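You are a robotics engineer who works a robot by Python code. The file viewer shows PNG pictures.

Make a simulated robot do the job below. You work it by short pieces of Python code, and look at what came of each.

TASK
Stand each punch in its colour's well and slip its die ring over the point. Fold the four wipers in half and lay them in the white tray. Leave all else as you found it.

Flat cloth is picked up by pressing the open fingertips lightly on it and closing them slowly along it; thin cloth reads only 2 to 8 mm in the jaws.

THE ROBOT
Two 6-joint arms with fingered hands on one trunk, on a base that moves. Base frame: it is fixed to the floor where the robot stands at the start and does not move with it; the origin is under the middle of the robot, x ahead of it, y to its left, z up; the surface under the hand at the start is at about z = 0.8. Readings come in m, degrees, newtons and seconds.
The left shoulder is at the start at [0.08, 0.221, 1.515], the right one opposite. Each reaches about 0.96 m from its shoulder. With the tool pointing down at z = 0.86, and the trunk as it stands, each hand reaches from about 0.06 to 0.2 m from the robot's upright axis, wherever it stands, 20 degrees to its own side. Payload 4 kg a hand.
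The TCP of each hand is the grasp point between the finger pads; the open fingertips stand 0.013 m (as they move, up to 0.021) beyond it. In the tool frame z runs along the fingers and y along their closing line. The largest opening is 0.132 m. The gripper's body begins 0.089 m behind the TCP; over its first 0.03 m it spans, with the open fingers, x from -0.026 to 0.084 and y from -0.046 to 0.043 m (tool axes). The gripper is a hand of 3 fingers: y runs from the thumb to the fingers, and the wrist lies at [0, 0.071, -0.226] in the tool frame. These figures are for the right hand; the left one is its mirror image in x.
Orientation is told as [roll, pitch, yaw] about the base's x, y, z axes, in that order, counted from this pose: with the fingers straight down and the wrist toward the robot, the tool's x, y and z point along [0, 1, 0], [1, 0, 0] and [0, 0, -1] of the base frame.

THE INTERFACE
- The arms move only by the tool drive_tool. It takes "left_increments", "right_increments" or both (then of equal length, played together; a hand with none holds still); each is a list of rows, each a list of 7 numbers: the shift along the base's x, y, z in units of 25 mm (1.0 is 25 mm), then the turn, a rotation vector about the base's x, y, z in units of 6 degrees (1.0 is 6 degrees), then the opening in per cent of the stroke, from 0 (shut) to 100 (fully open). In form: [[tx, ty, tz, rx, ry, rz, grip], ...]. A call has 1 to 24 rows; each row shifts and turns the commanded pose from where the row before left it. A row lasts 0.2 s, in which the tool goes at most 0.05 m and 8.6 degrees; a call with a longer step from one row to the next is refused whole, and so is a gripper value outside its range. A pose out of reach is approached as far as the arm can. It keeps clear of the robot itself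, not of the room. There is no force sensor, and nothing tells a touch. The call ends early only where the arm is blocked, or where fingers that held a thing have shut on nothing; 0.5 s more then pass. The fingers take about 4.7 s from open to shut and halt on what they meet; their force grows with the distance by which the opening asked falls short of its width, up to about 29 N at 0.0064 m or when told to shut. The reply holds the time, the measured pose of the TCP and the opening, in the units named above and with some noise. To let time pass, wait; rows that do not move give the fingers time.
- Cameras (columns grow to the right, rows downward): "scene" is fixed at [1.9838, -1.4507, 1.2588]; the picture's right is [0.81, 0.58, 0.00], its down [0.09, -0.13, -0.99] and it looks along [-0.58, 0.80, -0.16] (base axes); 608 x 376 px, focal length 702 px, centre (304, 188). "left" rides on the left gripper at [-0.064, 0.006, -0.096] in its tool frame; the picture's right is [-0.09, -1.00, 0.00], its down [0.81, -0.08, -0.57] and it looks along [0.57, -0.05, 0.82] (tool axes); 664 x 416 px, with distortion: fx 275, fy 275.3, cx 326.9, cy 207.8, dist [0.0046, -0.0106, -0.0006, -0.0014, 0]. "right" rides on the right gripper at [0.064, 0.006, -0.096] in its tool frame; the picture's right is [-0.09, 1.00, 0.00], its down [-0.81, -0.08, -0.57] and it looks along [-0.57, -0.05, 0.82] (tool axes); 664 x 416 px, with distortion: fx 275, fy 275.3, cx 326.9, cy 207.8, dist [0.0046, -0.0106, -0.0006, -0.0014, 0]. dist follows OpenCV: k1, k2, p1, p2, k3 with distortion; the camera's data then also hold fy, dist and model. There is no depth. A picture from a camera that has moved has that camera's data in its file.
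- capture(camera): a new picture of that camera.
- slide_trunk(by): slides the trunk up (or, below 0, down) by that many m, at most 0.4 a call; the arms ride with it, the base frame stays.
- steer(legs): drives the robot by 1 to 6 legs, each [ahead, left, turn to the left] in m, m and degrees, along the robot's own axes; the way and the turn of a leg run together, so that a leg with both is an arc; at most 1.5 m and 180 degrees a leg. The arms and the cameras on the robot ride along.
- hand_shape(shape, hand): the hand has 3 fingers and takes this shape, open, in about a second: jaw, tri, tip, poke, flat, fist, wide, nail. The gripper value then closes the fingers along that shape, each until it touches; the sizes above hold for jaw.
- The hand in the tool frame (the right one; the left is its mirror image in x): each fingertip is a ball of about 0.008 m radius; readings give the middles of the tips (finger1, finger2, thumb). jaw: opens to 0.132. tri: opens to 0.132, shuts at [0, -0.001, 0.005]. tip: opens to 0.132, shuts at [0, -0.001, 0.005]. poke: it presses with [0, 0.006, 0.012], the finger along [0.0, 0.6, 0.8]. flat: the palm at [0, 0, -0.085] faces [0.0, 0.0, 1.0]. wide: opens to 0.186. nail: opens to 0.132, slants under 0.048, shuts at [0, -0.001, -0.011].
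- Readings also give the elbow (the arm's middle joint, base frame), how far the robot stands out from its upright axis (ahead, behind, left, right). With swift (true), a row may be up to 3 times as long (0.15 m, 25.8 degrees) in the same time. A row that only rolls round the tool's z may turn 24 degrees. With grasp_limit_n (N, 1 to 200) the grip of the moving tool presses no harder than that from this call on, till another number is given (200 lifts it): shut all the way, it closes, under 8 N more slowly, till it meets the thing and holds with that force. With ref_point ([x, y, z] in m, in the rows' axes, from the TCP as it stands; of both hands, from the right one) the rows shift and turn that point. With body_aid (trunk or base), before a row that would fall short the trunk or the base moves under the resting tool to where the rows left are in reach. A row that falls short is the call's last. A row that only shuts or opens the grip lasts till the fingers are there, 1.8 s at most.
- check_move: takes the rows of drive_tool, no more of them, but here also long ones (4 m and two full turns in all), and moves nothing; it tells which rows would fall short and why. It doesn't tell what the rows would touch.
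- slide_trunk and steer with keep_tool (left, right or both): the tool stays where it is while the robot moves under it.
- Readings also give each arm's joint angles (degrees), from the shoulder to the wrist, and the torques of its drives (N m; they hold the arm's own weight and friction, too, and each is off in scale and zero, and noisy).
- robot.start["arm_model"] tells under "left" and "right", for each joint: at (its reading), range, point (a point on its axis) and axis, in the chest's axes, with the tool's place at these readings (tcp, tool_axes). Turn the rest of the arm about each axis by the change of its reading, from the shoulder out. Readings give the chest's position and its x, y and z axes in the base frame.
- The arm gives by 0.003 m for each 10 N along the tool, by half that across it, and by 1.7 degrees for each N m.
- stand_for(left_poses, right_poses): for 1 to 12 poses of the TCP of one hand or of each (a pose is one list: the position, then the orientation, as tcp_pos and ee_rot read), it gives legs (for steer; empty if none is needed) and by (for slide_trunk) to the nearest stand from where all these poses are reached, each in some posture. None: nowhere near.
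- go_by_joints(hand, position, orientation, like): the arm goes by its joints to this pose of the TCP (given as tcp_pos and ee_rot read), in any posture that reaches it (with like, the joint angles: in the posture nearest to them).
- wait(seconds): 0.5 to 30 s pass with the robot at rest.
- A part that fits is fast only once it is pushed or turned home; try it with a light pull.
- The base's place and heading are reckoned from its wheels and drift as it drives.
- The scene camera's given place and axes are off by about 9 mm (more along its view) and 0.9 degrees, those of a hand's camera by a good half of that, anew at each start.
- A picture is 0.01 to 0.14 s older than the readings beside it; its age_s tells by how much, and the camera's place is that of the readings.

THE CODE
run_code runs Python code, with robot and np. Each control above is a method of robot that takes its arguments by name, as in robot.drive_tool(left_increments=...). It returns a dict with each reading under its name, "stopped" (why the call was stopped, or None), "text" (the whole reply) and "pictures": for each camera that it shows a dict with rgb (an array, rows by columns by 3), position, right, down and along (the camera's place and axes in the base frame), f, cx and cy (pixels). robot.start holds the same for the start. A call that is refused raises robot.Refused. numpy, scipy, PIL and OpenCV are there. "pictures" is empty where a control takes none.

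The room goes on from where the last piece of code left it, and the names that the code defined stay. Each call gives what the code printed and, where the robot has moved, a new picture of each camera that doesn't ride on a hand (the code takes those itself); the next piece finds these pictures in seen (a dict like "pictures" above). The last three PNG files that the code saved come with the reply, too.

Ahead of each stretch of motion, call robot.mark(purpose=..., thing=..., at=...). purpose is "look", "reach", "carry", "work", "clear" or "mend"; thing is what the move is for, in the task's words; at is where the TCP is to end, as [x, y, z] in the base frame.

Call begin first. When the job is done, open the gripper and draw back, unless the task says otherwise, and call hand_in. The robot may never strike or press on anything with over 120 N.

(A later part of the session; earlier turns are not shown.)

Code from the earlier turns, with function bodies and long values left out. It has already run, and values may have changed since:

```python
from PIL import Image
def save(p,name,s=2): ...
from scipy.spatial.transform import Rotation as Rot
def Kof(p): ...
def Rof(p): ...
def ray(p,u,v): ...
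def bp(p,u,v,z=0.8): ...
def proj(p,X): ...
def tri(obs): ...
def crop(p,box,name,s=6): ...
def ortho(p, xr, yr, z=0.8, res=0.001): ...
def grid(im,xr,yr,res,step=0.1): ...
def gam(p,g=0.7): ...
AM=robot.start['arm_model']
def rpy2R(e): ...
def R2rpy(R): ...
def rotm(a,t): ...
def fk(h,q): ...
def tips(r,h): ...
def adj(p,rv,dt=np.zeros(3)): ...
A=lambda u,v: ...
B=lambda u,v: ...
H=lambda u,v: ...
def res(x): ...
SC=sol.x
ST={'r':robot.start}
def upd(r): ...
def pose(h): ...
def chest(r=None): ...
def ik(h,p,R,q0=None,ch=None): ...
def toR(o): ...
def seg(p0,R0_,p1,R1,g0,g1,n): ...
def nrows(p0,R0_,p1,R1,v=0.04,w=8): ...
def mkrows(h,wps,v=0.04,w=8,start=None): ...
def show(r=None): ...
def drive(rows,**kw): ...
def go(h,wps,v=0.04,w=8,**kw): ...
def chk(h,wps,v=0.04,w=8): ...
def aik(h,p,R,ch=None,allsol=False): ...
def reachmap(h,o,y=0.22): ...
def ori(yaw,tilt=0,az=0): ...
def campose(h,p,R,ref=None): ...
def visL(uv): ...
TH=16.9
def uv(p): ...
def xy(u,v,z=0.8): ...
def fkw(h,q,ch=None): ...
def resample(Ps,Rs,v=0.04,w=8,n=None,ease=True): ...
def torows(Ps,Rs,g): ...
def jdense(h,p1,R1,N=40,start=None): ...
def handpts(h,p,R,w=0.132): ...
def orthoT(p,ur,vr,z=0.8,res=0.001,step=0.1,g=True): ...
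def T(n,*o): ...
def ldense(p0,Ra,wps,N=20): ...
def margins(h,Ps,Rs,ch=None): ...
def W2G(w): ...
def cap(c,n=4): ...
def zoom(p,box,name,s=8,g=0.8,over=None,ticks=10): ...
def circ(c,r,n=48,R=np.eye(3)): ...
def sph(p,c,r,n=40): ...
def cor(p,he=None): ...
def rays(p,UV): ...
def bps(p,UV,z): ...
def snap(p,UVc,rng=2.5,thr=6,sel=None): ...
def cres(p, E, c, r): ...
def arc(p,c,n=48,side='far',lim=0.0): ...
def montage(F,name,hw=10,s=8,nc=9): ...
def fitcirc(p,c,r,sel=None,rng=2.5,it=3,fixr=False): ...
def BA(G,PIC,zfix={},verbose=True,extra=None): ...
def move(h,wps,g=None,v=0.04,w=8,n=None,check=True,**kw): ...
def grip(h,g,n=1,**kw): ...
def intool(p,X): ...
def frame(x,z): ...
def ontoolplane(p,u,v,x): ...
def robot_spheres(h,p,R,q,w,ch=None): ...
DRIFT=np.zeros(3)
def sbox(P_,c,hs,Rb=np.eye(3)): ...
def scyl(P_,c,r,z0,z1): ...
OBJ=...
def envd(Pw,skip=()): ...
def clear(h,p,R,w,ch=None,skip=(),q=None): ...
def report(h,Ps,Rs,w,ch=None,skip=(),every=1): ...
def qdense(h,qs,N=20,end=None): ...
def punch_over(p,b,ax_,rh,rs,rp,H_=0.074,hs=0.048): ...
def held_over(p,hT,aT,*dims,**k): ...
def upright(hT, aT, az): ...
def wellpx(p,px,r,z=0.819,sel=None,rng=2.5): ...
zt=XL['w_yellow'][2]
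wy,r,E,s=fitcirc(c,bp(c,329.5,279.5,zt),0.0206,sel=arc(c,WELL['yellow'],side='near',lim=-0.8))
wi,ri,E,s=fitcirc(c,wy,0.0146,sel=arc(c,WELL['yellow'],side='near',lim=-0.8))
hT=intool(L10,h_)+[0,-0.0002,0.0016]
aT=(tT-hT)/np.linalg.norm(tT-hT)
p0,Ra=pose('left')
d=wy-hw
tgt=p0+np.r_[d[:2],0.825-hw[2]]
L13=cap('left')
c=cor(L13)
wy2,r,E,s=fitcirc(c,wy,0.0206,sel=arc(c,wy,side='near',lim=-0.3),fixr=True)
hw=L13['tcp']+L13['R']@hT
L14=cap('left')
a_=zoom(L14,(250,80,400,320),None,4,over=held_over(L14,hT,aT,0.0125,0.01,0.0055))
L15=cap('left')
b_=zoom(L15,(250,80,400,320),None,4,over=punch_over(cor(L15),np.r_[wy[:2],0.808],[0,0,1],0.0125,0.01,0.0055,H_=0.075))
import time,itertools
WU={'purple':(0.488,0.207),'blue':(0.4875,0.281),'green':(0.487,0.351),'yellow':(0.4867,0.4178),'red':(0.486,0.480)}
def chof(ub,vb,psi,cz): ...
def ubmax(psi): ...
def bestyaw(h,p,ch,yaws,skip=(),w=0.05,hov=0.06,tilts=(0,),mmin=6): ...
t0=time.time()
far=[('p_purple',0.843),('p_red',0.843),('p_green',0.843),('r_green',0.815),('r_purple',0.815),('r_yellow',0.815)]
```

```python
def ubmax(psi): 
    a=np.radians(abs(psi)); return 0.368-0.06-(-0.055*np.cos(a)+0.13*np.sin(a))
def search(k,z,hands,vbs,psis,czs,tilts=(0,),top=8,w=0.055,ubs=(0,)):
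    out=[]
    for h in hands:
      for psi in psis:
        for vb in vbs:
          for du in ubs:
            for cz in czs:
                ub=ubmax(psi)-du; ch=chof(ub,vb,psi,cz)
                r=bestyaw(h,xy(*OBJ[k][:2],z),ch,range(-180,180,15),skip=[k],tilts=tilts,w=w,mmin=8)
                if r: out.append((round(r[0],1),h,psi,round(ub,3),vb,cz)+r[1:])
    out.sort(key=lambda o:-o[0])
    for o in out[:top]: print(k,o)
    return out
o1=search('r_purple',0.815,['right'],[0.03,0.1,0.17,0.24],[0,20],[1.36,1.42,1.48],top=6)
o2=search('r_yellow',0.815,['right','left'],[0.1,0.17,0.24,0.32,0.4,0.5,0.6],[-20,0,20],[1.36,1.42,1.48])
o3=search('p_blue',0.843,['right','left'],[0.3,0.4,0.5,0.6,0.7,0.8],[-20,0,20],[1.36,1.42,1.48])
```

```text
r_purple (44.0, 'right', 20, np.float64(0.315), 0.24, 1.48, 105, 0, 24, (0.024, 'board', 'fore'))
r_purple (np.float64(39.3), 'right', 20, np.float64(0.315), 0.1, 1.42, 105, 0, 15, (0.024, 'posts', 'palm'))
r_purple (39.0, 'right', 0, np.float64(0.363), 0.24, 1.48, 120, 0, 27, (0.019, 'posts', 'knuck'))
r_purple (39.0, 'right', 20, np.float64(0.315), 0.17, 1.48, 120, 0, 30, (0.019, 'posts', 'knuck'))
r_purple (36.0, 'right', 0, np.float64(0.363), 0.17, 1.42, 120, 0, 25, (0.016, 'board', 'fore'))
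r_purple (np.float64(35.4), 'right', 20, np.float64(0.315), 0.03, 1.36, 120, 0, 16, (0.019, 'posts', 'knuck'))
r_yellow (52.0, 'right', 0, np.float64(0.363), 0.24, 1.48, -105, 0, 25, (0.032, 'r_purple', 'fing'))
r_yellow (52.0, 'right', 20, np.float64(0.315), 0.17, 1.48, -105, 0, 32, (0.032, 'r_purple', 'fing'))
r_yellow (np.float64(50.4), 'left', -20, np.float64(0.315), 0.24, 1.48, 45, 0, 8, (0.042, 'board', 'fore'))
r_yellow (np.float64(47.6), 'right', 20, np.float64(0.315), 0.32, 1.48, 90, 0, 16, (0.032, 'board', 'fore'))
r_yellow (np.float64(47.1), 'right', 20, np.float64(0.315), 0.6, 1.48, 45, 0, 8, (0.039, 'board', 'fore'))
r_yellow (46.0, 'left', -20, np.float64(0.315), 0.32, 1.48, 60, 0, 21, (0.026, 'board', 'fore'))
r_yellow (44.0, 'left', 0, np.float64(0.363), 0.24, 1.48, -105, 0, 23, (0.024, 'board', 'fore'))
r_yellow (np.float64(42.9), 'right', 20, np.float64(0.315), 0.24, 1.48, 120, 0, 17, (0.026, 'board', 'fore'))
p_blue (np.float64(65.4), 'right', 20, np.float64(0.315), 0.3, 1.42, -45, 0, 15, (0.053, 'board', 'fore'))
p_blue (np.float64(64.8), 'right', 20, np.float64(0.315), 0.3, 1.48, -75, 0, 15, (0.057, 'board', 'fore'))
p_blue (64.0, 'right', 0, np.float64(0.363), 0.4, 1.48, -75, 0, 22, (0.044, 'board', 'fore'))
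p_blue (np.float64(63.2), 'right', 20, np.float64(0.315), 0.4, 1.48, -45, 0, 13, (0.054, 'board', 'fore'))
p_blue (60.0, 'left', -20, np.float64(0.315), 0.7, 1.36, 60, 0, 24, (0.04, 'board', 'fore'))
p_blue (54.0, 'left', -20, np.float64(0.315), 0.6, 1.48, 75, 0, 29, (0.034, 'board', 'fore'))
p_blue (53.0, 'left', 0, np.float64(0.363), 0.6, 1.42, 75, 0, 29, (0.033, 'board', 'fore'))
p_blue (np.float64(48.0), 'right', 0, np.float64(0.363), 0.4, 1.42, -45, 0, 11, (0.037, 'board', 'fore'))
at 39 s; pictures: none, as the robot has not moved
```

```python
S3=adj(cap('scene',6),SC[:3],SC[3:6]); ov=[]
for h in ['left','right']:
    C,r,nm=robot_spheres(h,*pose(h),np.array(ST['r'][h+'_joint angles']),ST['r'][h+'_gripper_width'])
    ov+=[(sph(S3,c_,r_,24),(255,0,0) if h=='left' else (0,255,255)) for c_,r_,n_ in zip(C,r,nm) if n_ in('fore','wrist','neck','cam','palm')]
zoom(S3,(0,70,290,210),'a.png',5,over=ov)
items=[('p_purple',0.843),('p_red',0.843),('p_green',0.843),('p_blue',0.843),('r_green',0.815),('r_purple',0.815),('r_yellow',0.815),('r_red',0.815),('r_blue',0.815)]
for psi,vb,cz in [(20,0.17,1.48),(20,0.22,1.48),(20,0.22,1.51),(30,0.22,1.48),(20,0.27,1.5),(10,0.22,1.48)]:
    ub=ubmax(psi); ch=chof(ub,vb,psi,cz); print('---',psi,round(ub,3),vb,cz)
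    f=lambda r:None if r is None else (r[1],r[3],r[4][0],r[4][1])
    for k,z in items: print(k,f(bestyaw('right',xy(*OBJ[k][:2],z),ch,range(0,200,10),skip=[k],w=0.055)),f(bestyaw('right',xy(*OBJ[k][:2],z),ch,range(-160,0,10),skip=[k],w=0.055)))
    print([ (k,f(bestyaw('right',xy(*WU[k],0.855),ch,[160,180,200],skip=['p_yellow'])),f(bestyaw('right',xy(*WU[k],0.855),ch,[-40,-20,0],skip=['p_yellow']))) for k in ['purple','blue','red']])
```

```text
--- 20 0.315 0.17 1.48
p_purple (180, 24, 0.045, 'tray') (-130, 25, 0.05, 'r_green')
p_red (110, 33, 0.023, 'p_purple') (-120, 23, 0.032, 'tray')
p_green (120, 30, 0.041, 'board') (-100, 22, 0.052, 'p_red')
p_blue None None
r_green (80, 26, 0.035, 'p_purple') (-110, 19, 0.035, 'p_purple')
r_purple (110, 21, 0.023, 'posts') (-140, 18, -0.006, 'posts')
r_yellow (160, 25, 0.015, 'board') (-110, 35, 0.032, 'r_purple')
r_red (170, 10, 0.055, 'tray') (-160, 9, 0.041, 'tray')
r_blue (30, 6, -0.004, 'tray') (-10, 7, -0.007, 'tray')
[('purple', (200, 21, 0.07, 'board'), (-40, 20, 0.061, 'board')), ('blue', (200, 23, 0.083, 'gusset0'), (-40, 27, 0.054, 'gusset0')), ('red', (200, 28, 0.159, 'gusset0'), (-20, 25, 0.099, 'gusset0'))]
--- 20 0.315 0.22 1.48
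p_purple (180, 30, 0.045, 'tray') (-130, 23, 0.05, 'r_green')
p_red (60, 8, 0.041, 'p_purple') (-120, 20, 0.032, 'tray')
p_green (140, 38, 0.031, 'tray') (-110, 24, 0.052, 'p_red')
p_blue None (-130, 8, 0.015, 'board')
r_green (140, 18, 0.033, 'p_purple') (-130, 22, 0.02, 'p_purple')
r_purple (100, 21, 0.026, 'posts') (-140, 25, -0.006, 'board')
r_yellow (130, 19, 0.021, 'board') (-100, 40, 0.026, 'board')
r_red (170, 8, 0.055, 'tray') (-160, 7, 0.041, 'tray')
r_blue None None
[('purple', (200, 17, 0.07, 'board'), (-40, 16, 0.061, 'board')), ('blue', (200, 23, 0.083, 'gusset0'), (-40, 22, 0.054, 'gusset0')), ('red', (200, 25, 0.152, 'gusset0'), (-20, 22, 0.096, 'gusset0'))]
--- 20 0.315 0.22 1.51
p_purple (170, 20, 0.046, 'tray') (-130, 27, 0.05, 'r_green')
p_red (60, 11, 0.041, 'p_purple') (-120, 24, 0.032, 'tray')
p_green (70, 9, 0.048, 'board') (-100, 22, 0.052, 'p_red')
p_blue None None
r_green (140, 20, 0.033, 'p_purple') (-160, 29, 0.017, 'p_purple')
r_purple (110, 18, 0.023, 'posts') (-150, 12, 0.003, 'posts')
r_yellow (150, 18, 0.022, 'board') (-120, 37, 0.033, 'board')
r_red (170, 8, 0.055, 'tray') (-160, 7, 0.041, 'tray')
r_blue None None
[('purple', (200, 21, 0.07, 'board'), (-40, 22, 0.061, 'board')), ('blue', (200, 26, 0.083, 'gusset0'), (-40, 27, 0.054, 'gusset0')), ('red', (200, 29, 0.163, 'gusset0'), (-20, 26, 0.107, 'gusset0'))]
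--- 30 0.291 0.22 1.48
p_purple (170, 22, 0.046, 'tray') (-130, 22, 0.05, 'r_green')
p_red (60, 10, 0.041, 'p_purple') (-120, 18, 0.032, 'tray')
p_green (150, 22, 0.026, 'board') (-110, 22, 0.052, 'p_red')
p_blue (190, 32, -0.024, 'board') (-100, 23, 0.038, 'board')
r_green (90, 24, 0.031, 'p_purple') (-160, 38, 0.017, 'p_purple')
r_purple (100, 21, 0.024, 'board') (-130, 40, -0.013, 'posts')
r_yellow (120, 27, 0.016, 'board') (-90, 40, 0.019, 'posts')
r_red (10, 11, 0.04, 'tray') None
r_blue None None
[('purple', (200, 15, 0.07, 'board'), (-40, 15, 0.061, 'board')), ('blue', (200, 21, 0.083, 'gusset0'), (-40, 20, 0.054, 'gusset0')), ('red', (200, 24, 0.147, 'gusset0'), (-20, 21, 0.095, 'gusset0'))]
--- 20 0.315 0.27 1.5
p_purple (170, 25, 0.046, 'tray') (-130, 26, 0.05, 'r_green')
p_red (60, 14, 0.041, 'p_purple') (-120, 20, 0.032, 'tray')
p_green (190, 18, 0.029, 'tray') (-110, 24, 0.052, 'p_red')
p_blue (190, 29, -0.024, 'board') (-110, 24, 0.031, 'board')
r_green (130, 29, 0.03, 'p_purple') None
r_purple (100, 25, 0.026, 'posts') (-140, 32, -0.006, 'posts')
r_yellow (120, 16, 0.028, 'board') (-100, 40, 0.028, 'board')
r_red (0, 10, 0.048, 'tray') (-160, 6, 0.041, 'tray')
r_blue None None
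[('purple', (200, 13, 0.07, 'board'), (-40, 17, 0.061, 'board')), ('blue', (200, 22, 0.083, 'gusset0'), (-40, 21, 0.054, 'gusset0')), ('red', (200, 27, 0.154, 'gusset0'), (-20, 22, 0.104, 'gusset0'))]
--- 10 0.34 0.22 1.48
p_purple (180, 27, 0.045, 'tray') (-130, 25, 0.05, 'r_green')
p_red (70, 12, 0.033, 'p_purple') (-120, 22, 0.032, 'tray')
p_green (130, 39, 0.035, 'board') (-100, 21, 0.052, 'p_red')
p_blue None None
r_green (140, 22, 0.033, 'p_purple') (-130, 24, 0.02, 'p_purple')
r_purple (110, 26, 0.023, 'posts') (-140, 22, -0.006, 'posts')
r_yellow (150, 23, 0.015, 'board') (-110, 36, 0.03, 'board')
r_red (170, 20, 0.055, 'tray') (-160, 16, 0.041, 'tray')
r_blue (60, 10, 0.013, 'tray') (-10, 10, -0.007, 'tray')
[('purple', (200, 16, 0.07, 'board'), (-40, 18, 0.061, 'board')), ('blue', (200, 19, 0.083, 'gusset0'), (-40, 25, 0.054, 'gusset0')), ('red', (200, 23, 0.159, 'gusset0'), (-20, 22, 0.1, 'gusset0'))]
at 39 s; pictures: a.png
```

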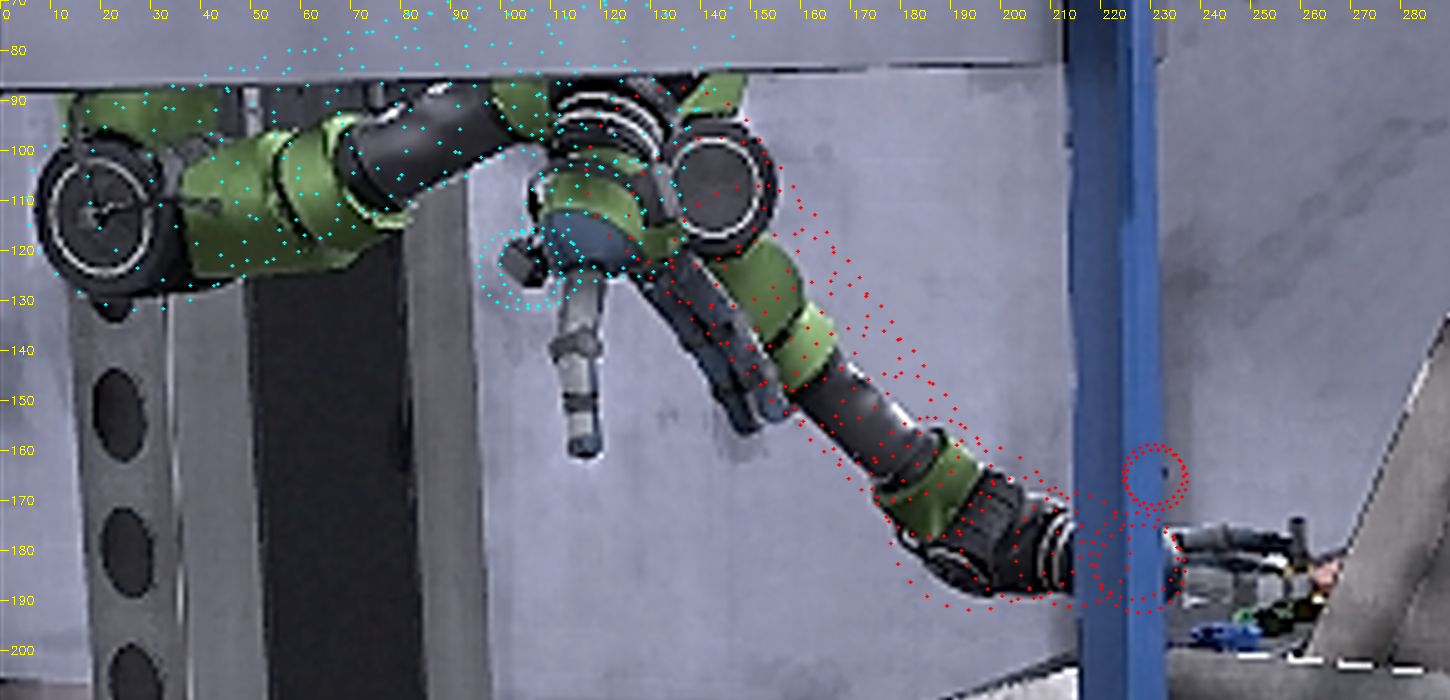

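```python
IDX=[0,1,3,4,5,6]
def brot(a,t):
    a=np.asarray(a,float); a=a/np.linalg.norm(a); K=np.array([[0,-a[2],a[1]],[a[2],0,-a[0]],[-a[1],a[0],0]])
    return np.eye(3)+np.sin(t)[:,None,None]*K+(1-np.cos(t))[:,None,None]*(K@K)
def bfk(h,Q,ch=None):
    c,Rc=ch or chest(); m=AM[h]; n=len(Q); R=np.tile(Rc,(n,1,1)); t=np.tile(c,(n,1)); J=[]
    for i in range(7):
        p=np.array(m['point'][i]); J.append(R@p+t)
        if i==2: continue
        Ri=brot(m['axis'][i],np.radians(Q[:,i]-m['at'][i])); t=np.einsum('nij,nj->ni',R,p-Ri@p)+t; R=R@Ri
    return R@np.array(m['tcp'])+t,R@np.array(m['tool_axes']).T,np.stack(J,1)
def handL(h,w,held=None):
    sx=1 if h=='right' else -1; a=w/2+0.008
    dj=np.interp(w,[0,0.045,0.064,0.132],[0.024,0.042,0.049,0.064]); dz=np.interp(w,[0,0.045,0.064,0.132],[-0.009,-0.0135,-0.016,-0.022]); kn=np.interp(w,[0,0.045,0.064,0.132],[0.040,0.050,0.054,0.055])
    L=[];nm=[]
    for x,sg in [(0.012,1),(-0.012,1),(0,-1)]:
        L+=[[x,sg*a,0.005,0.0085],[x,sg*dj,dz,0.011],[x,sg*(dj+kn)/2,(dz-0.046)/2,0.011],[x,sg*(kn+(0.004 if sg<0 else 0)),-0.046,0.014],[x,sg*0.042,-0.07,0.014]]; nm+=['tip','fing','fing','knuck','knuck']
    L+=[[0,0.018,-0.115,0.032],[0,-0.018,-0.115,0.032],[0,0.025,-0.16,0.042],[0,0.05,-0.195,0.042],[0.064,0.012,-0.108,0.022],[0.064,-0.005,-0.108,0.022]]; nm+=['palm','palm','neck','neck','cam','cam']
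    if held is not None: L+=[[0,0,z,r] for z,r in held]; nm+=['held']*len(held)
    L=np.array(L); return L[:,:3]*[sx,1,1],L[:,3],nm
def bsph(h,Q,w,ch=None,held=None):
    P_,R,J=bfk(h,Q,ch); L,r,nm=handL(h,w,held); C=[P_[:,None]+np.einsum('nij,kj->nki',R,L)]; r=list(r); nm=list(nm)
    sh,up,el,fo,wr=J[:,1],J[:,2],J[:,3],J[:,4],J[:,5]
    ex=[(wr,0.058,'wrist'),(el,0.06,'elbow')]+[(fo+(wr-fo)*t,rr,'fore') for t,rr in [(-0.3,0.048),(-0.15,0.046),(0,0.044),(0.15,0.038),(0.3,0.034),(0.45,0.034),(0.6,0.036),(0.75,0.042)]]+[(sh+(up-sh)*t,0.058,'upper') for t in (0.8,1.4,2.0,2.6)]
    C+=[e[0][:,None] for e in ex]; r+=[e[1] for e in ex]; nm+=[e[2] for e in ex]
    return np.concatenate(C,1),np.array(r),nm,P_,R
def robot_spheres(h,p,R,q,w,ch=None,held=None):
    if q is None:
        L,r,nm=handL(h,w,held); return np.array(p)+L@R.T,r,nm
    C,r,nm,P_,R2=bsph(h,np.array([q]),w,ch,held); return C[0]+(np.array(p)-P_[0]),r,nm
def other_spheres(h,ch=None):
    o='left' if h=='right' else 'right'
    C,r,nm,_,_=bsph(o,np.array([ST['r'][o+'_joint angles']],float),ST['r'][o+'_gripper_width'],ch); return C[0],r
def bclear(h,Q,w,ch=None,held=None,skip=(),other=None,detail=False):
    C,r,nm,P_,R=bsph(h,Q,w,ch,held); n,k,_=C.shape; Cf=C.reshape(-1,3); D=envd(Cf,skip)
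    c,Rc=ch or chest(); Cl=(Cf-c)@Rc
    body=sbox(Cl,np.array([-0.11,0,-0.7]),np.array([0.055,0.13,0.75])).reshape(n,k); body[:,[x=='upper' for x in nm]]=1; D['column']=body.ravel()+0.02
    if other is not None: D['other']=(np.linalg.norm(Cf[:,None]-other[0][None],axis=2)-other[1]).min(1)
    keys=list(D); A_=np.array([D[x] for x in keys]).reshape(len(keys),n,k)-r
    if detail:
        out=[]
        for i in range(n):
            a,b=np.unravel_index(A_[:,i].argmin(),(len(keys),k)); out.append((round(float(A_[a,i,b]),3),keys[a],nm[b]))
        return out
    return A_.min(0),P_,R
def optpath(h,q0,q1,w,via=(),N=22,ch=None,held=None,skip=(),marg=0.06,tiltw=0.0,iters=40,useother=True):
    qs=np.array([q0,*via,q1],float); s=np.r_[0,np.cumsum(np.abs(np.diff(qs,axis=0)).max(1)+1e-6)]; s/=s[-1]
    Q=np.array([np.interp(np.linspace(0,1,N),s,qs[:,j]) for j in range(7)]).T
    rg=np.array(AM[h]['range']); oth=other_spheres(h,ch) if useother else None
    d0=bclear(h,Q[[0,-1]],w,ch,held,skip,oth)[0]
    tt=np.linspace(0,1,N)[:,None]; ramp=lambda x:np.clip(x/0.18,0,1)
    want=np.minimum(np.minimum(marg,d0[0]+(marg)*ramp(tt)),d0[1]+(marg)*ramp(1-tt))
    def loc(Q):
        d,P_,R=bclear(h,Q,w,ch,held,skip,oth)
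        lim=np.maximum(0,8-np.minimum(Q-rg[:,0],rg[:,1]-Q))[:,IDX]*0.03
        sing=np.maximum(0,25-np.abs(Q[:,5:6]))*0.01
        return np.c_[np.maximum(0,want-d)*6,lim,sing,tiltw*R[:,:2,2]],np.c_[P_*2.0,R.reshape(-1,9)*0.25,np.radians(Q[:,IDX])*0.25]
    D1=np.diff(np.eye(N),axis=0); D2=np.diff(np.eye(N),2,axis=0); Dm=np.vstack([D1,2*D2])
    def cost(Q): a,b=loc(Q); return (a**2).sum()+((Dm@b)**2).sum()
    lam=1e-5; cur=cost(Q)
    for it in range(iters):
        a,b=loc(Q); Ja=[];Jb=[]
        for j in IDX:
            Q2=Q.copy(); Q2[:,j]+=0.05; a2,b2=loc(Q2); Ja.append((a2-a)/0.05); Jb.append((b2-b)/0.05)
        Ja=np.stack(Ja,2); Jb=np.stack(Jb,2); DD=Dm.T@Dm
        Hs=np.einsum('nm,nfi,mfj->nimj',DD,Jb,Jb,optimize=True); g=np.einsum('nfi,nf->ni',Jb,DD@b)+np.einsum('nfi,nf->ni',Ja,a)
        for n_ in range(N): Hs[n_,:,n_,:]+=Ja[n_].T@Ja[n_]
        Hs=Hs[1:-1,:,1:-1,:].reshape((N-2)*6,-1); g=g[1:-1].ravel(); ok=False
        for tr in range(8):
            dq=-np.linalg.solve(Hs+lam*np.eye(len(g)),g).reshape(N-2,6); Q2=Q.copy(); Q2[1:-1,IDX]+=dq; c2=cost(Q2)
            if c2<cur: ok=True; break
            lam*=5
        if not ok: break
        imp=cur-c2; Q,cur=Q2,c2; lam=max(lam/4,1e-7)
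        if imp<1e-5*cur: break
    return Q,cur
t0=time.time()
for psi,vb,cz in [(20,0.27,1.48),(20,0.3,1.48),(25,0.27,1.48),(30,0.27,1.48),(30,0.3,1.5),(25,0.3,1.5),(20,0.33,1.5)]:
    ub=ubmax(psi); ch=chof(ub,vb,psi,cz); f=lambda r:None if r is None else (r[1],r[3],r[4][0],r[4][1][:3])
    print(psi,round(ub,3),vb,cz,[(k,f(bestyaw('right',xy(*OBJ[k][:2],z),ch,ys,skip=[k],w=0.055))) for k,z,ys in [('p_blue',0.843,range(-140,0,10)),('r_purple',0.815,range(60,180,10)),('r_yellow',0.815,range(-160,0,10)),('r_yellow',0.815,range(60,180,10)),('r_green',0.815,range(60,180,10)),('p_purple',0.843,range(60,190,10))]])
```

```text
20 0.315 0.27 1.48 [('p_blue', (-90, 20, 0.048, 'boa')), ('r_purple', (90, 17, 0.02, 'boa')), ('r_yellow', (-80, 32, 0.013, 'pos')), ('r_yellow', (110, 22, 0.025, 'boa')), ('r_green', (130, 27, 0.03, 'p_p')), ('p_purple', (170, 24, 0.046, 'tra'))]
20 0.315 0.3 1.48 [('p_blue', (-80, 24, 0.043, 'boa')), ('r_purple', (80, 14, 0.023, 'pos')), ('r_yellow', (-80, 30, 0.009, 'boa')), ('r_yellow', (100, 20, 0.022, 'boa')), ('r_green', (130, 24, 0.03, 'p_p')), ('p_purple', (170, 27, 0.046, 'tra'))]
25 0.303 0.27 1.48 [('p_blue', (-80, 17, 0.056, 'boa')), ('r_purple', (80, 13, 0.023, 'pos')), ('r_yellow', (-80, 31, 0.011, 'boa')), ('r_yellow', (100, 18, 0.033, 'boa')), ('r_green', (130, 25, 0.03, 'p_p')), ('p_purple', (170, 26, 0.046, 'tra'))]
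30 0.291 0.27 1.48 [('p_blue', (-80, 28, 0.038, 'boa')), ('r_purple', (80, 13, 0.018, 'boa')), ('r_yellow', (-70, 24, 0.006, 'pos')), ('r_yellow', (100, 19, 0.018, 'boa')), ('r_green', (130, 24, 0.03, 'p_p')), ('p_purple', (170, 27, 0.046, 'tra'))]
30 0.291 0.3 1.5 [('p_blue', (-80, 27, 0.044, 'boa')), ('r_purple', (80, 17, 0.023, 'pos')), ('r_yellow', (-80, 30, 0.013, 'pos')), ('r_yellow', (100, 23, 0.026, 'boa')), ('r_green', None), ('p_purple', (170, 32, 0.046, 'tra'))]
25 0.303 0.3 1.5 [('p_blue', (-80, 16, 0.058, 'boa')), ('r_purple', (90, 21, 0.024, 'boa')), ('r_yellow', (-80, 31, 0.013, 'pos')), ('r_yellow', (100, 12, 0.034, 'r_p')), ('r_green', (140, 8, 0.033, 'p_p')), ('p_purple', (170, 31, 0.046, 'tra'))]
20 0.315 0.33 1.5 [('p_blue', (-80, 23, 0.049, 'boa')), ('r_purple', (90, 22, 0.022, 'boa')), ('r_yellow', (-80, 30, 0.013, 'pos')), ('r_yellow', (100, 21, 0.03, 'boa')), ('r_green', None), ('p_purple', (170, 32, 0.046, 'tra'))]
at 39 s; pictures: none, as the robot has not moved
```

```python
def qsol(h,p,R,ch=None,sgn7=None):
    s=[(m,q) for m,q in aik(h,p,R,ch,allsol=True) if m>0 and q[5]<0 and q[1]>-60 and (sgn7 is None or q[6]*sgn7>0)]
    assert s,('no ik',aik(h,p,R,ch)); return max(s,key=lambda x:x[0])[1]
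def yawtable(h,p,ch,yaws,skip,w=0.055,hov=0.08):
    for y in yaws:
        R=ori(TH+y); m,q=aik(h,p,R,ch); m2,q2=aik(h,p+[0,0,hov],R,ch)
        print('   ',y,round(m),round(m2),None if q is None else q.round(0),None if q is None else bclear(h,q[None],w,ch,skip=('table','rack')+tuple(skip),detail=True)[0])
SB=(0.303,0.285,25,1.49); chB=chof(*SB)
for k in ['p_purple','p_red','p_green']: print(k); yawtable('right',xy(*OBJ[k][:2],0.843),chB,range(50,170,15),[k])
for k in ['purple','green','red']: print(k); yawtable('right',xy(*WU[k],0.851),chB,range(170,240,20),[],hov=0.05)
```

```text
p_purple
    50 31 18 [ 55.  34.   0.  38. -40. -84. -71.] (0.042, 'r_green', 'tip')
    65 38 26 [ 55.  29.   0.  47. -41. -77. -85.] (0.035, 'p_red', 'knuck')
    80 46 34 [ 55.  25.   0.  54. -41. -69. -98.] (0.029, 'p_red', 'knuck')
    95 51 43 [  56.   22.    0.   59.  -37.  -61. -113.] (0.03, 'p_red', 'knuck')
    110 42 34 [  57.   19.    0.   63.  -30.  -53. -130.] (0.028, 'p_red', 'knuck')
    125 21 16 [  59.   18.    0.   66.  -18.  -46. -151.] (0.031, 'p_red', 'knuck')
    140 -3 -4 [  61.   17.    0.   67.   -3.  -44. -175.] (0.039, 'p_red', 'knuck')
    155 11 8 [ 64.  17.   0.  66.  12. -45. 161.] (0.046, 'tray', 'fing')
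p_red
    50 19 8 [ 45.  21.   0.  61. -38. -96. -69.] (0.036, 'tray', 'fing')
    65 27 16 [ 45.  17.   0.  66. -40. -88. -82.] (0.038, 'p_purple', 'knuck')
    80 35 25 [ 45.  14.   0.  71. -40. -80. -94.] (0.027, 'p_purple', 'knuck')
    95 44 33 [  45.   11.    0.   75.  -38.  -71. -107.] (0.022, 'p_purple', 'knuck')
    110 50 42 [  47.    8.    0.   78.  -33.  -62. -122.] (0.024, 'p_purple', 'knuck')
    125 32 26 [  49.    6.    0.   81.  -25.  -54. -140.] (0.02, 'tray', 'fing')
    140 11 8 [  51.    5.    0.   82.  -12.  -49. -161.] (0.016, 'tray', 'fing')
    155 -3 -4 [ 53.   5.   0.  82.   3. -47. 175.] (0.014, 'tray', 'fing')
p_green
    50 11 -1 [  31.   22.    0.   59.  -33. -104.  -57.] (0.011, 'board', 'fore')
    65 18 7 [ 30.  19.   0.  64. -38. -97. -70.] (0.003, 'board', 'fore')
    80 26 15 [ 29.  16.   0.  68. -40. -89. -82.] (-0.004, 'board', 'fore')
    95 34 24 [ 29.  12.   0.  73. -40. -81. -94.] (-0.006, 'board', 'fore')
    110 44 33 [  30.   10.    0.   77.  -38.  -71. -107.] (-0.002, 'board', 'fore')
    125 50 41 [  31.    7.    0.   80.  -33.  -62. -122.] (0.003, 'board', 'fore')
    140 32 26 [  33.    5.    0.   82.  -25.  -54. -140.] (0.012, 'board', 'fore')
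    155 11 8 [  35.    4.    0.   84.  -12.  -49. -161.] (0.021, 'board', 'fore')
purple
    170 13 7 [ -90.  -41.    0.  119.  -33. -102.  -55.] (0.055, 'board', 'fing')
    190 10 10 [-97. -44.   0. 120. -37. -93. -65.] (0.06, 'board', 'fing')
    210 6 6 [-101.  -48.    0.  121.  -41.  -81.  -75.] (0.068, 'board', 'tip')
    230 9 9 [-98. -51.   0. 122. -43. -65. -89.] (0.077, 'board', 'cam')
green
    170 13 7 [ -76.  -20.    0.  108.  -38. -102.  -72.] (0.037, 'p_yellow', 'tip')
    190 26 19 [-77. -23.   0. 110. -40. -89. -86.] (0.049, 'p_yellow', 'tip')
    210 30 25 [ -77.  -27.    0.  113.  -39.  -75. -102.] (0.038, 'p_yellow', 'fing')
    230 32 23 [ -73.  -30.    0.  115.  -34.  -60. -121.] (0.022, 'p_yellow', 'fing')
red
    170 14 8 [ -73.   -0.    0.   90.  -39. -101.  -76.] (0.045, 'p_yellow', 'tip')
    190 26 20 [-73.  -4.   0.  94. -40. -89. -91.] (0.033, 'p_yellow', 'tip')
    210 35 33 [ -72.   -8.    0.   98.  -38.  -75. -108.] (0.02, 'p_yellow', 'fing')
    230 37 37 [ -70.  -11.    0.  101.  -31.  -62. -127.] (0.004, 'p_yellow', 'fing')
at 39 s; pictures: none, as the robot has not moved
```

```python
def bestyaw(h,p,ch,yaws,skip=(),w=0.055,hov=0.06,mmin=8,sgn7=None):
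    out=[]
    for y in yaws:
        R=ori(TH+y); m,q=aik(h,p,R,ch); m2,q2=aik(h,p+[0,0,hov],R,ch)
        if min(m,m2)<mmin or q[5]>0 or (sgn7 and q[6]*sgn7<0): continue
        c1=bclear(h,q[None],w,ch,skip=('table','rack')+tuple(skip),detail=True)[0]
        out.append((min(c1[0],0.05)*1000+min(m,m2,15),y,round(min(m,m2)),c1[0],c1[1][:6]))
    return max(out)[1:] if out else None
for psi,vb,cz in [(20,0.06,1.48),(20,0.12,1.51),(20,0.12,1.48),(20,0.17,1.5),(10,0.12,1.5),(10,0.18,1.5),(20,0.12,1.44)]:
    ub=ubmax(psi); ch=chof(ub,vb,psi,cz); print('---',psi,round(ub,3),vb,cz)
    print([(k,bestyaw('right',xy(*OBJ[k][:2],z),ch,range(40,200,10),skip=[k]+sk,sgn7=-1)) for k,z,sk in [('p_purple',0.843,[]),('p_red',0.843,['p_purple']),('p_green',0.843,['p_red'])]])
    print([(k,bestyaw('right',xy(*OBJ[k][:2],z),ch,range(-60,200,10),skip=[k,'p_purple'],sgn7=-1)) for k,z in items[4:]])
    print([(k,bestyaw('right',xy(*WU[k],0.87),ch,[180,190,200],skip=['p_yellow'],hov=0.04)) for k in ['purple','green','red']])
```

```text
--- 20 0.315 0.06 1.48
[('p_purple', (150, 16, 0.046, 'tray')), ('p_red', (90, 12, 0.041, 'tray')), ('p_green', (110, 18, 0.051, 'tray'))]
[('r_green', (150, 25, 0.057, 'p_red')), ('r_purple', (190, 24, 0.003, 'posts')), ('r_yellow', None), ('r_red', (30, 10, 0.025, 'tray')), ('r_blue', (50, 9, 0.006, 'tray'))]
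[('purple', (200, 24, 0.071, 'gusset')), ('green', (200, 27, 0.094, 'gusset')), ('red', (200, 33, 0.158, 'column'))]
--- 20 0.315 0.12 1.51
[('p_purple', (140, 21, 0.04, 'p_red')), ('p_red', (80, 14, 0.048, 'tray')), ('p_green', (110, 25, 0.051, 'tray'))]
[('r_green', (150, 19, 0.056, 'p_red')), ('r_purple', (190, 18, 0.003, 'posts')), ('r_yellow', None), ('r_red', (20, 12, 0.03, 'tray')), ('r_blue', (40, 8, 0.0, 'tray'))]
[('purple', (200, 27, 0.071, 'gusset')), ('green', (200, 29, 0.093, 'gusset')), ('red', (200, 32, 0.139, 'column'))]
--- 20 0.315 0.12 1.48
[('p_purple', (140, 19, 0.04, 'p_red')), ('p_red', (80, 11, 0.048, 'tray')), ('p_green', (110, 21, 0.051, 'tray'))]
[('r_green', (150, 17, 0.057, 'p_red')), ('r_purple', (130, 19, 0.01, 'posts')), ('r_yellow', (190, 18, 0.036, 'board')), ('r_red', (30, 15, 0.025, 'tray')), ('r_blue', (40, 8, 0.0, 'tray'))]
[('purple', (200, 24, 0.071, 'gusset')), ('green', (200, 25, 0.094, 'gusset')), ('red', (200, 31, 0.137, 'column'))]
--- 20 0.315 0.17 1.5
[('p_purple', (140, 13, 0.04, 'p_red')), ('p_red', (80, 17, 0.048, 'tray')), ('p_green', (110, 27, 0.051, 'tray'))]
[('r_green', (140, 26, 0.056, 'p_red')), ('r_purple', (120, 14, 0.018, 'posts')), ('r_yellow', (170, 17, 0.029, 'board')), ('r_red', (10, 8, 0.037, 'tray')), ('r_blue', None)]
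[('purple', (200, 25, 0.071, 'gusset')), ('green', (200, 27, 0.093, 'gusset')), ('red', (200, 31, 0.123, 'column'))]
--- 10 0.34 0.12 1.5
[('p_purple', (150, 11, 0.046, 'tray')), ('p_red', (80, 12, 0.049, 'tray')), ('p_green', (110, 23, 0.051, 'tray'))]
[('r_green', (150, 22, 0.057, 'p_red')), ('r_purple', (190, 21, 0.002, 'posts')), ('r_yellow', None), ('r_red', (20, 9, 0.031, 'tray')), ('r_blue', (60, 15, 0.011, 'tray'))]
[('purple', (200, 20, 0.071, 'gusset')), ('green', (200, 22, 0.093, 'gusset')), ('red', (200, 23, 0.113, 'column'))]
--- 10 0.34 0.18 1.5
[('p_purple', (140, 16, 0.04, 'p_red')), ('p_red', (80, 17, 0.049, 'tray')), ('p_green', (110, 27, 0.051, 'tray'))]
[('r_green', (140, 28, 0.056, 'p_red')), ('r_purple', (140, 27, 0.003, 'posts')), ('r_yellow', (190, 15, 0.037, 'board')), ('r_red', (20, 13, 0.031, 'tray')), ('r_blue', (60, 11, 0.011, 'tray'))]
[('purple', (200, 18, 0.071, 'gusset')), ('green', (200, 22, 0.093, 'gusset')), ('red', (200, 23, 0.105, 'column'))]
--- 20 0.315 0.12 1.44
[('p_purple', (140, 17, 0.04, 'p_red')), ('p_red', (90, 12, 0.041, 'tray')), ('p_green', (110, 16, 0.051, 'tray'))]
[('r_green', (140, 27, 0.056, 'p_red')), ('r_purple', (110, 20, 0.022, 'posts')), ('r_yellow', (160, 23, 0.017, 'board')), ('r_red', (40, 16, 0.02, 'tray')), ('r_blue', (40, 8, 0.0, 'tray'))]
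[('purple', (200, 19, 0.071, 'gusset')), ('green', (200, 20, 0.094, 'gusset')), ('red', (200, 26, 0.136, 'column'))]
at 39 s; pictures: none, as the robot has not moved
```

```python
SA=(0.315,0.13,20,1.5145); chA=chof(*SA)
def qnow(h): return np.array(ST['r'][h+'_joint angles'],float)
def Q2dense(h,Q,start,end,ch=None,sub=4):
    from scipy.interpolate import CubicSpline
    t=np.linspace(0,1,len(Q)); td=np.linspace(0,1,(len(Q)-1)*sub+1); Qd=CubicSpline(t,Q)(td); P_,R,_=bfk(h,Qd,ch)
    start=start or (P_[0],R[0]); end=end or (P_[-1],R[-1])
    r0=Rot.from_matrix(start[1]@R[0].T).as_rotvec(); r1=Rot.from_matrix(end[1]@R[-1].T).as_rotvec()
    Ps=P_+np.outer(1-td,start[0]-P_[0])+np.outer(td,np.array(end[0])-P_[-1]); Rs=Rot.from_rotvec(np.outer(1-td,r0)+np.outer(td,r1)).as_matrix()@R
    return list(Ps),list(Rs)
def summary(h,Q,w,ch=None,held=None,skip=(),every=2):
    D=bclear(h,Q,w,ch,held,skip,other_spheres(h,ch),detail=True); P_,R,_=bfk(h,Q,ch); rg=np.array(AM[h]['range'])
    mg=np.minimum(Q-rg[:,0],rg[:,1]-Q)[:,IDX].min(1)
    for i in range(0,len(Q),every): print('  ',uv(P_[i]-DRIFT).round(3),'tilt',round(np.degrees(np.arccos(np.clip(-R[i,2,2],-1,1)))),D[i],round(mg[i]))
    print('  min',min(D),'joint margin',mg.min().round(1))
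p0,Ra=pose('left'); back=p0-Ra[:,2]*0.05+[0,0,0.012]
qb=qsol('left',back,Ra)
qpark=np.array([55,-18,0,125,-35,-95,-75.])
QL,_=optpath('left',qb,qpark,0.047); summary('left',QL,0.047)
qr=qsol('right',xy(0.909,-0.215,0.95),ori(TH+100),chA,-1); print(qr)
QR,_=optpath('right',qnow('right'),qr,0.1); summary('right',QR,0.1)
for t in np.linspace(0,1,9):
    ch=chof(SA[0]*t,SA[1]*t,-17.1+(SA[2]+17.1)*t,1.5145)
    print(round(t,2),bclear('left',qpark[None],0.05,ch,detail=True),bclear('right',qr[None],0.08,ch,detail=True))
```

```text
[0.443 0.383 0.861] tilt 85 (0.027, 'rack', 'fing') 31
   [0.422 0.38  0.895] tilt 87 (0.056, 'rack', 'fing') 21
   [0.416 0.382 0.912] tilt 86 (0.063, 'p_yellow', 'tip') 17
   [0.414 0.387 0.921] tilt 82 (0.065, 'p_yellow', 'tip') 16
   [0.411 0.394 0.929] tilt 76 (0.068, 'p_yellow', 'tip') 17
   [0.406 0.402 0.936] tilt 68 (0.074, 'p_yellow', 'tip') 20
   [0.401 0.41  0.944] tilt 60 (0.081, 'column', 'elbow') 24
   [0.395 0.418 0.953] tilt 51 (0.076, 'column', 'elbow') 21
   [0.388 0.425 0.963] tilt 41 (0.072, 'column', 'elbow') 19
   [0.38  0.431 0.974] tilt 32 (0.067, 'column', 'elbow') 18
   [0.371 0.435 0.986] tilt 25 (0.058, 'column', 'elbow') 19
  min (0.027, 'rack', 'fing') joint margin 15.9
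[  32.1418    9.413     0.       90.7228  -36.966   -83.929  -113.5244]
   [ 0.405 -0.293  1.034] tilt 20 (0.12, 'column', 'elbow') 15
   [ 0.394 -0.325  1.024] tilt 18 (0.12, 'column', 'elbow') 16
   [ 0.383 -0.358  1.015] tilt 15 (0.121, 'column', 'elbow') 17
   [ 0.371 -0.391  1.006] tilt 13 (0.124, 'column', 'elbow') 18
   [ 0.359 -0.423  0.998] tilt 11 (0.129, 'column', 'elbow') 20
   [ 0.347 -0.456  0.989] tilt 9 (0.137, 'column', 'elbow') 21
   [ 0.333 -0.488  0.981] tilt 7 (0.147, 'column', 'elbow') 23
   [ 0.32  -0.52   0.974] tilt 5 (0.16, 'column', 'elbow') 24
   [ 0.305 -0.552  0.966] tilt 4 (0.155, 'table', 'tip') 26
   [ 0.29  -0.584  0.959] tilt 2 (0.151, 'table', 'tip') 28
   [ 0.275 -0.616  0.953] tilt 1 (0.149, 'table', 'tip') 30
  min (0.12, 'column', 'elbow') joint margin 15.1
0.0 [(0.048, 'column', 'elbow')] [(0.151, 'table', 'tip')]
0.12 [(0.048, 'column', 'elbow')] [(0.136, 'table', 'tip')]
0.25 [(0.048, 'column', 'elbow')] [(0.136, 'table', 'tip')]
0.38 [(0.048, 'column', 'elbow')] [(0.136, 'table', 'tip')]
0.5 [(0.048, 'column', 'elbow')] [(0.128, 'r_red', 'tip')]
0.62 [(0.048, 'column', 'elbow')] [(0.114, 'tray', 'tip')]
0.75 [(0.048, 'column', 'elbow')] [(0.088, 'tray', 'tip')]
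0.88 [(0.048, 'column', 'elbow')] [(0.074, 'p_purple', 'tip')]
1.0 [(0.048, 'column', 'elbow')] [(0.067, 'p_purple', 'tip')]
at 39 s; pictures: none, as the robot has not moved
```

```python
qpark=np.array([68,-6,0,115,-35,-97,-75.])
qred=qsol('right',xy(*WU['red'],0.9),ori(TH+195),chA,-1)
C,r,nm,_,_=bsph('left',qpark[None],0.08,chA); print(bclear('right',qred[None],0.04,chA,other=(C[0],r),skip=['p_yellow','rack','table'],detail=True))
QL,_=optpath('left',qb,qpark,0.047); summary('left',QL,0.047,every=4)
d1=ldense(p0,Ra,[(back,Ra)],N=6); d2=Q2dense('left',QL,(back,Ra),None)
a=resample(d1[0]+d2[0][1:],d1[1]+d2[1][1:],v=0.035,w=8); n=len(a[0])-1
b=resample(*Q2dense('right',QR,pose('right'),None),n=n); print(n,len(b[0]))
gl=np.r_[[36]*4,[60]*(n-4)]
robot.mark(purpose='clear',thing='yellow punch',at=a[0][-1].tolist())
drive({'left':torows(*a,gl),'right':torows(*b,50)}); show()
L16=cap('left'); save(gam(L16,0.8),'left.png')
```

```text
[(0.0, 'other', 'wrist')]
   [0.443 0.383 0.861] tilt 85 (0.027, 'rack', 'fing') 31
   [0.411 0.391 0.91 ] tilt 85 (0.06, 'p_yellow', 'tip') 15
   [0.4   0.425 0.926] tilt 75 (0.066, 'p_yellow', 'tip') 13
   [0.387 0.462 0.941] tilt 59 (0.095, 'column', 'elbow') 18
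   [0.371 0.497 0.962] tilt 41 (0.102, 'column', 'elbow') 18
   [0.355 0.531 0.988] tilt 26 (0.114, 'column', 'elbow') 17
  min (0.027, 'rack', 'fing') joint margin 12.6
22 23
t 44.4 stopped None base [-0.0001, 0.0005, -0.2] chest z 1.5145
  left [0.1794, 0.6171, 0.9946] [21.7, -9.6, -8.2] w 0.0787 q [68.7, -6.4, 0.0, 115.5, -34.7, -96.5, -75.4]
  right [0.4393, -0.5274, 0.9497] [-0.5, 0.2, 80.2] w 0.0655 q [32.7, 8.7, 0.0, 92.0, -36.5, -83.6, -114.1]
at 44 s; pictures: scene, left.png
```

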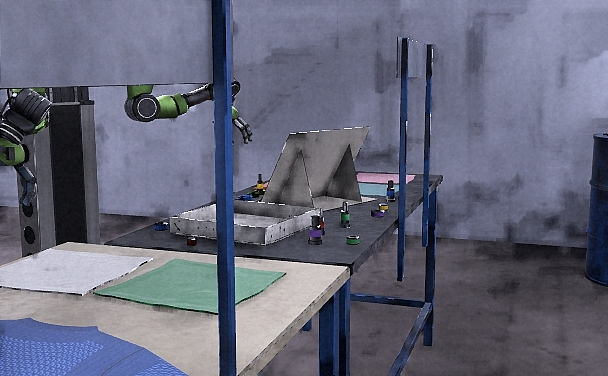

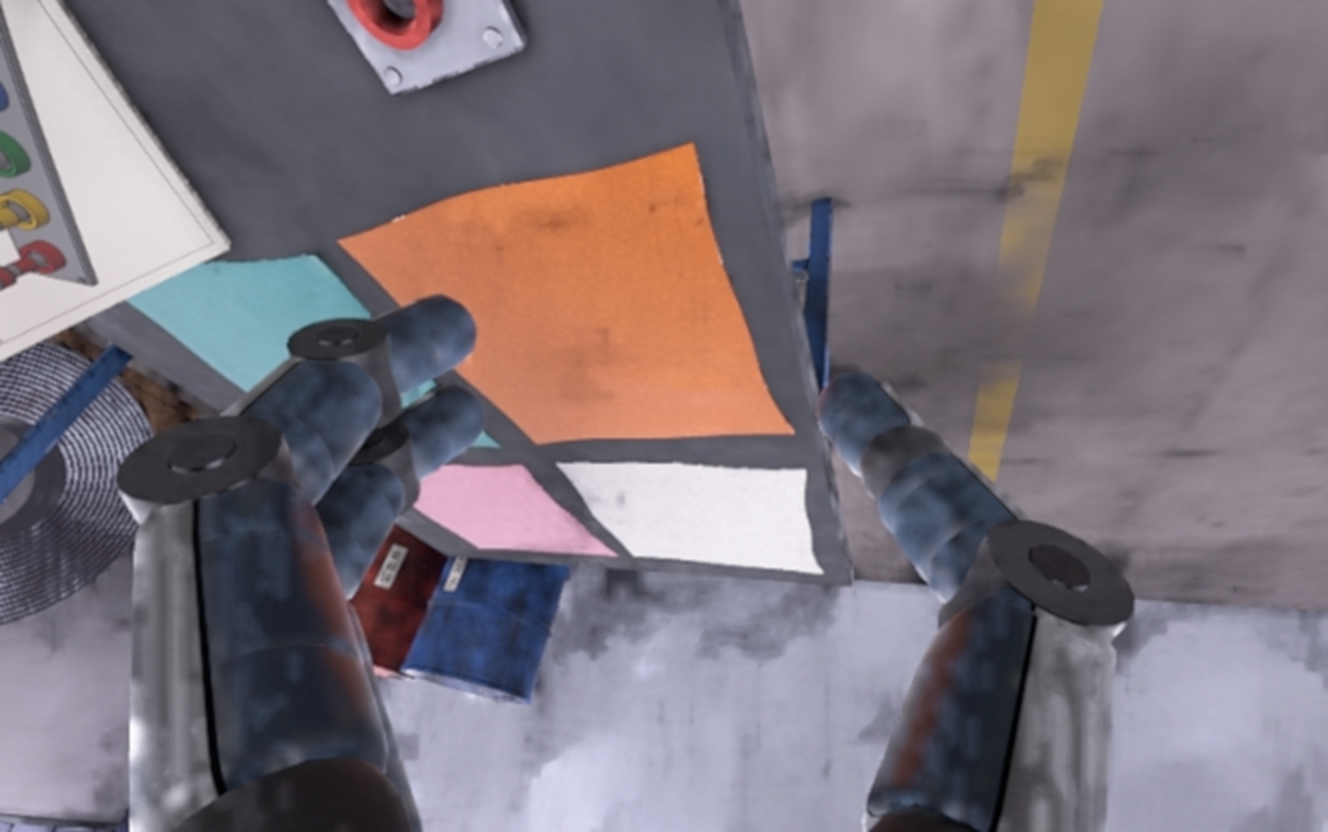

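```python
def leg_to(ub,vb,psi):
    x,y,hd=ST['r']['robot x, y, heading']; t=xy(ub,vb)[:2]+DRIFT[:2]-[x,y]; dth=TH+psi-hd; a=np.radians(hd+dth/2); k=np.sinc(np.radians(dth)/2/np.pi)
    return [float((t[0]*np.cos(a)+t[1]*np.sin(a))/k),float((-t[0]*np.sin(a)+t[1]*np.cos(a))/k),float(dth)]
def baseuv():
    x,y,hd=ST['r']['robot x, y, heading']; return (uv(np.array([x,y,0])-DRIFT)[:2]).round(4),round(hd-TH,2)
leg=leg_to(0.2,0.11,20); print(leg)
robot.mark(purpose='reach',thing='purple punch',at=xy(0.909,-0.215,0.95).tolist())
r=upd(robot.steer(legs=[leg])); show(); print(baseuv(),r['text'][:200])
```

```text
[0.20624114865727103, 0.10624418005849451, 37.1]
t 47.4 stopped None base [0.1603, 0.1594, 37.5] chest z 1.5145
  left [-0.0744, 0.7605, 0.9949] [21.6, -9.3, 29.2] w 0.0787 q [68.6, -6.3, 0.0, 115.4, -34.9, -96.7, -75.4]
  right [0.827, 0.0094, 0.9495] [-0.5, 0.1, 117.6] w 0.0655 q [32.7, 8.6, 0.0, 92.1, -36.5, -83.6, -114.1]
(array([0.1997, 0.1059]), 20.6) time: 47.4
left_tcp_pos: [-0.0744, 0.7605, 0.9949]
left_ee_rot: [21.6, -9.3, 29.2]
left_gripper_width: 0.0787
left_shape: jaw
left_fingertips: [[-0.0123, 0.048, 0.005], [0.0119, 0.0483, 0.0054], [-0.0
at 47 s; pictures: scene
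```

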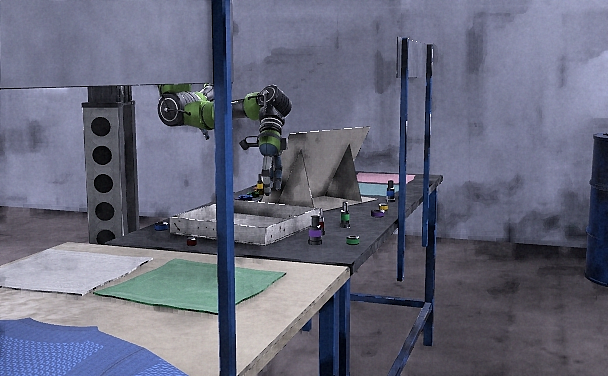

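```python
R3=cap('right'); c=cor(R3)
ov=[]
for k in ['p_purple','p_red','p_green']: ov+=punch_over(c,xy(*OBJ[k][:2]),[0,0,1],OBJ[k][2],OBJ[k][2]-0.003,0.005,H_=0.075)
zoom(R3,(0,0,664,416),'a.png',2,over=ov,ticks=50)
leg=leg_to(0.315,0.13,20); print(leg)
r=upd(robot.steer(legs=[leg])); show(); print(baseuv())
R4=cap('right'); c=cor(R4); ov=[]
for k in ['p_purple','p_red','p_green']: ov+=punch_over(c,xy(*OBJ[k][:2]),[0,0,1],OBJ[k][2],OBJ[k][2]-0.003,0.005,H_=0.075)
zoom(R4,(0,0,664,416),'b.png',2,over=ov,ticks=50)
```

```text
[0.116480336567294, -0.017408879112255624, -0.6000000000000014]
t 49.5 stopped None base [0.2633, 0.2198, 36.9] chest z 1.5145
  left [0.0327, 0.8185, 0.9947] [21.5, -9.4, 28.7] w 0.0787 q [68.6, -6.3, 0.0, 115.4, -34.9, -96.7, -75.4]
  right [0.9273, 0.0593, 0.95] [-0.5, 0.1, 117.1] w 0.0655 q [32.7, 8.6, 0.0, 92.1, -36.5, -83.6, -114.1]
(array([0.3158, 0.1338]), 20.0)
at 49 s; pictures: scene, a.png, b.png
```

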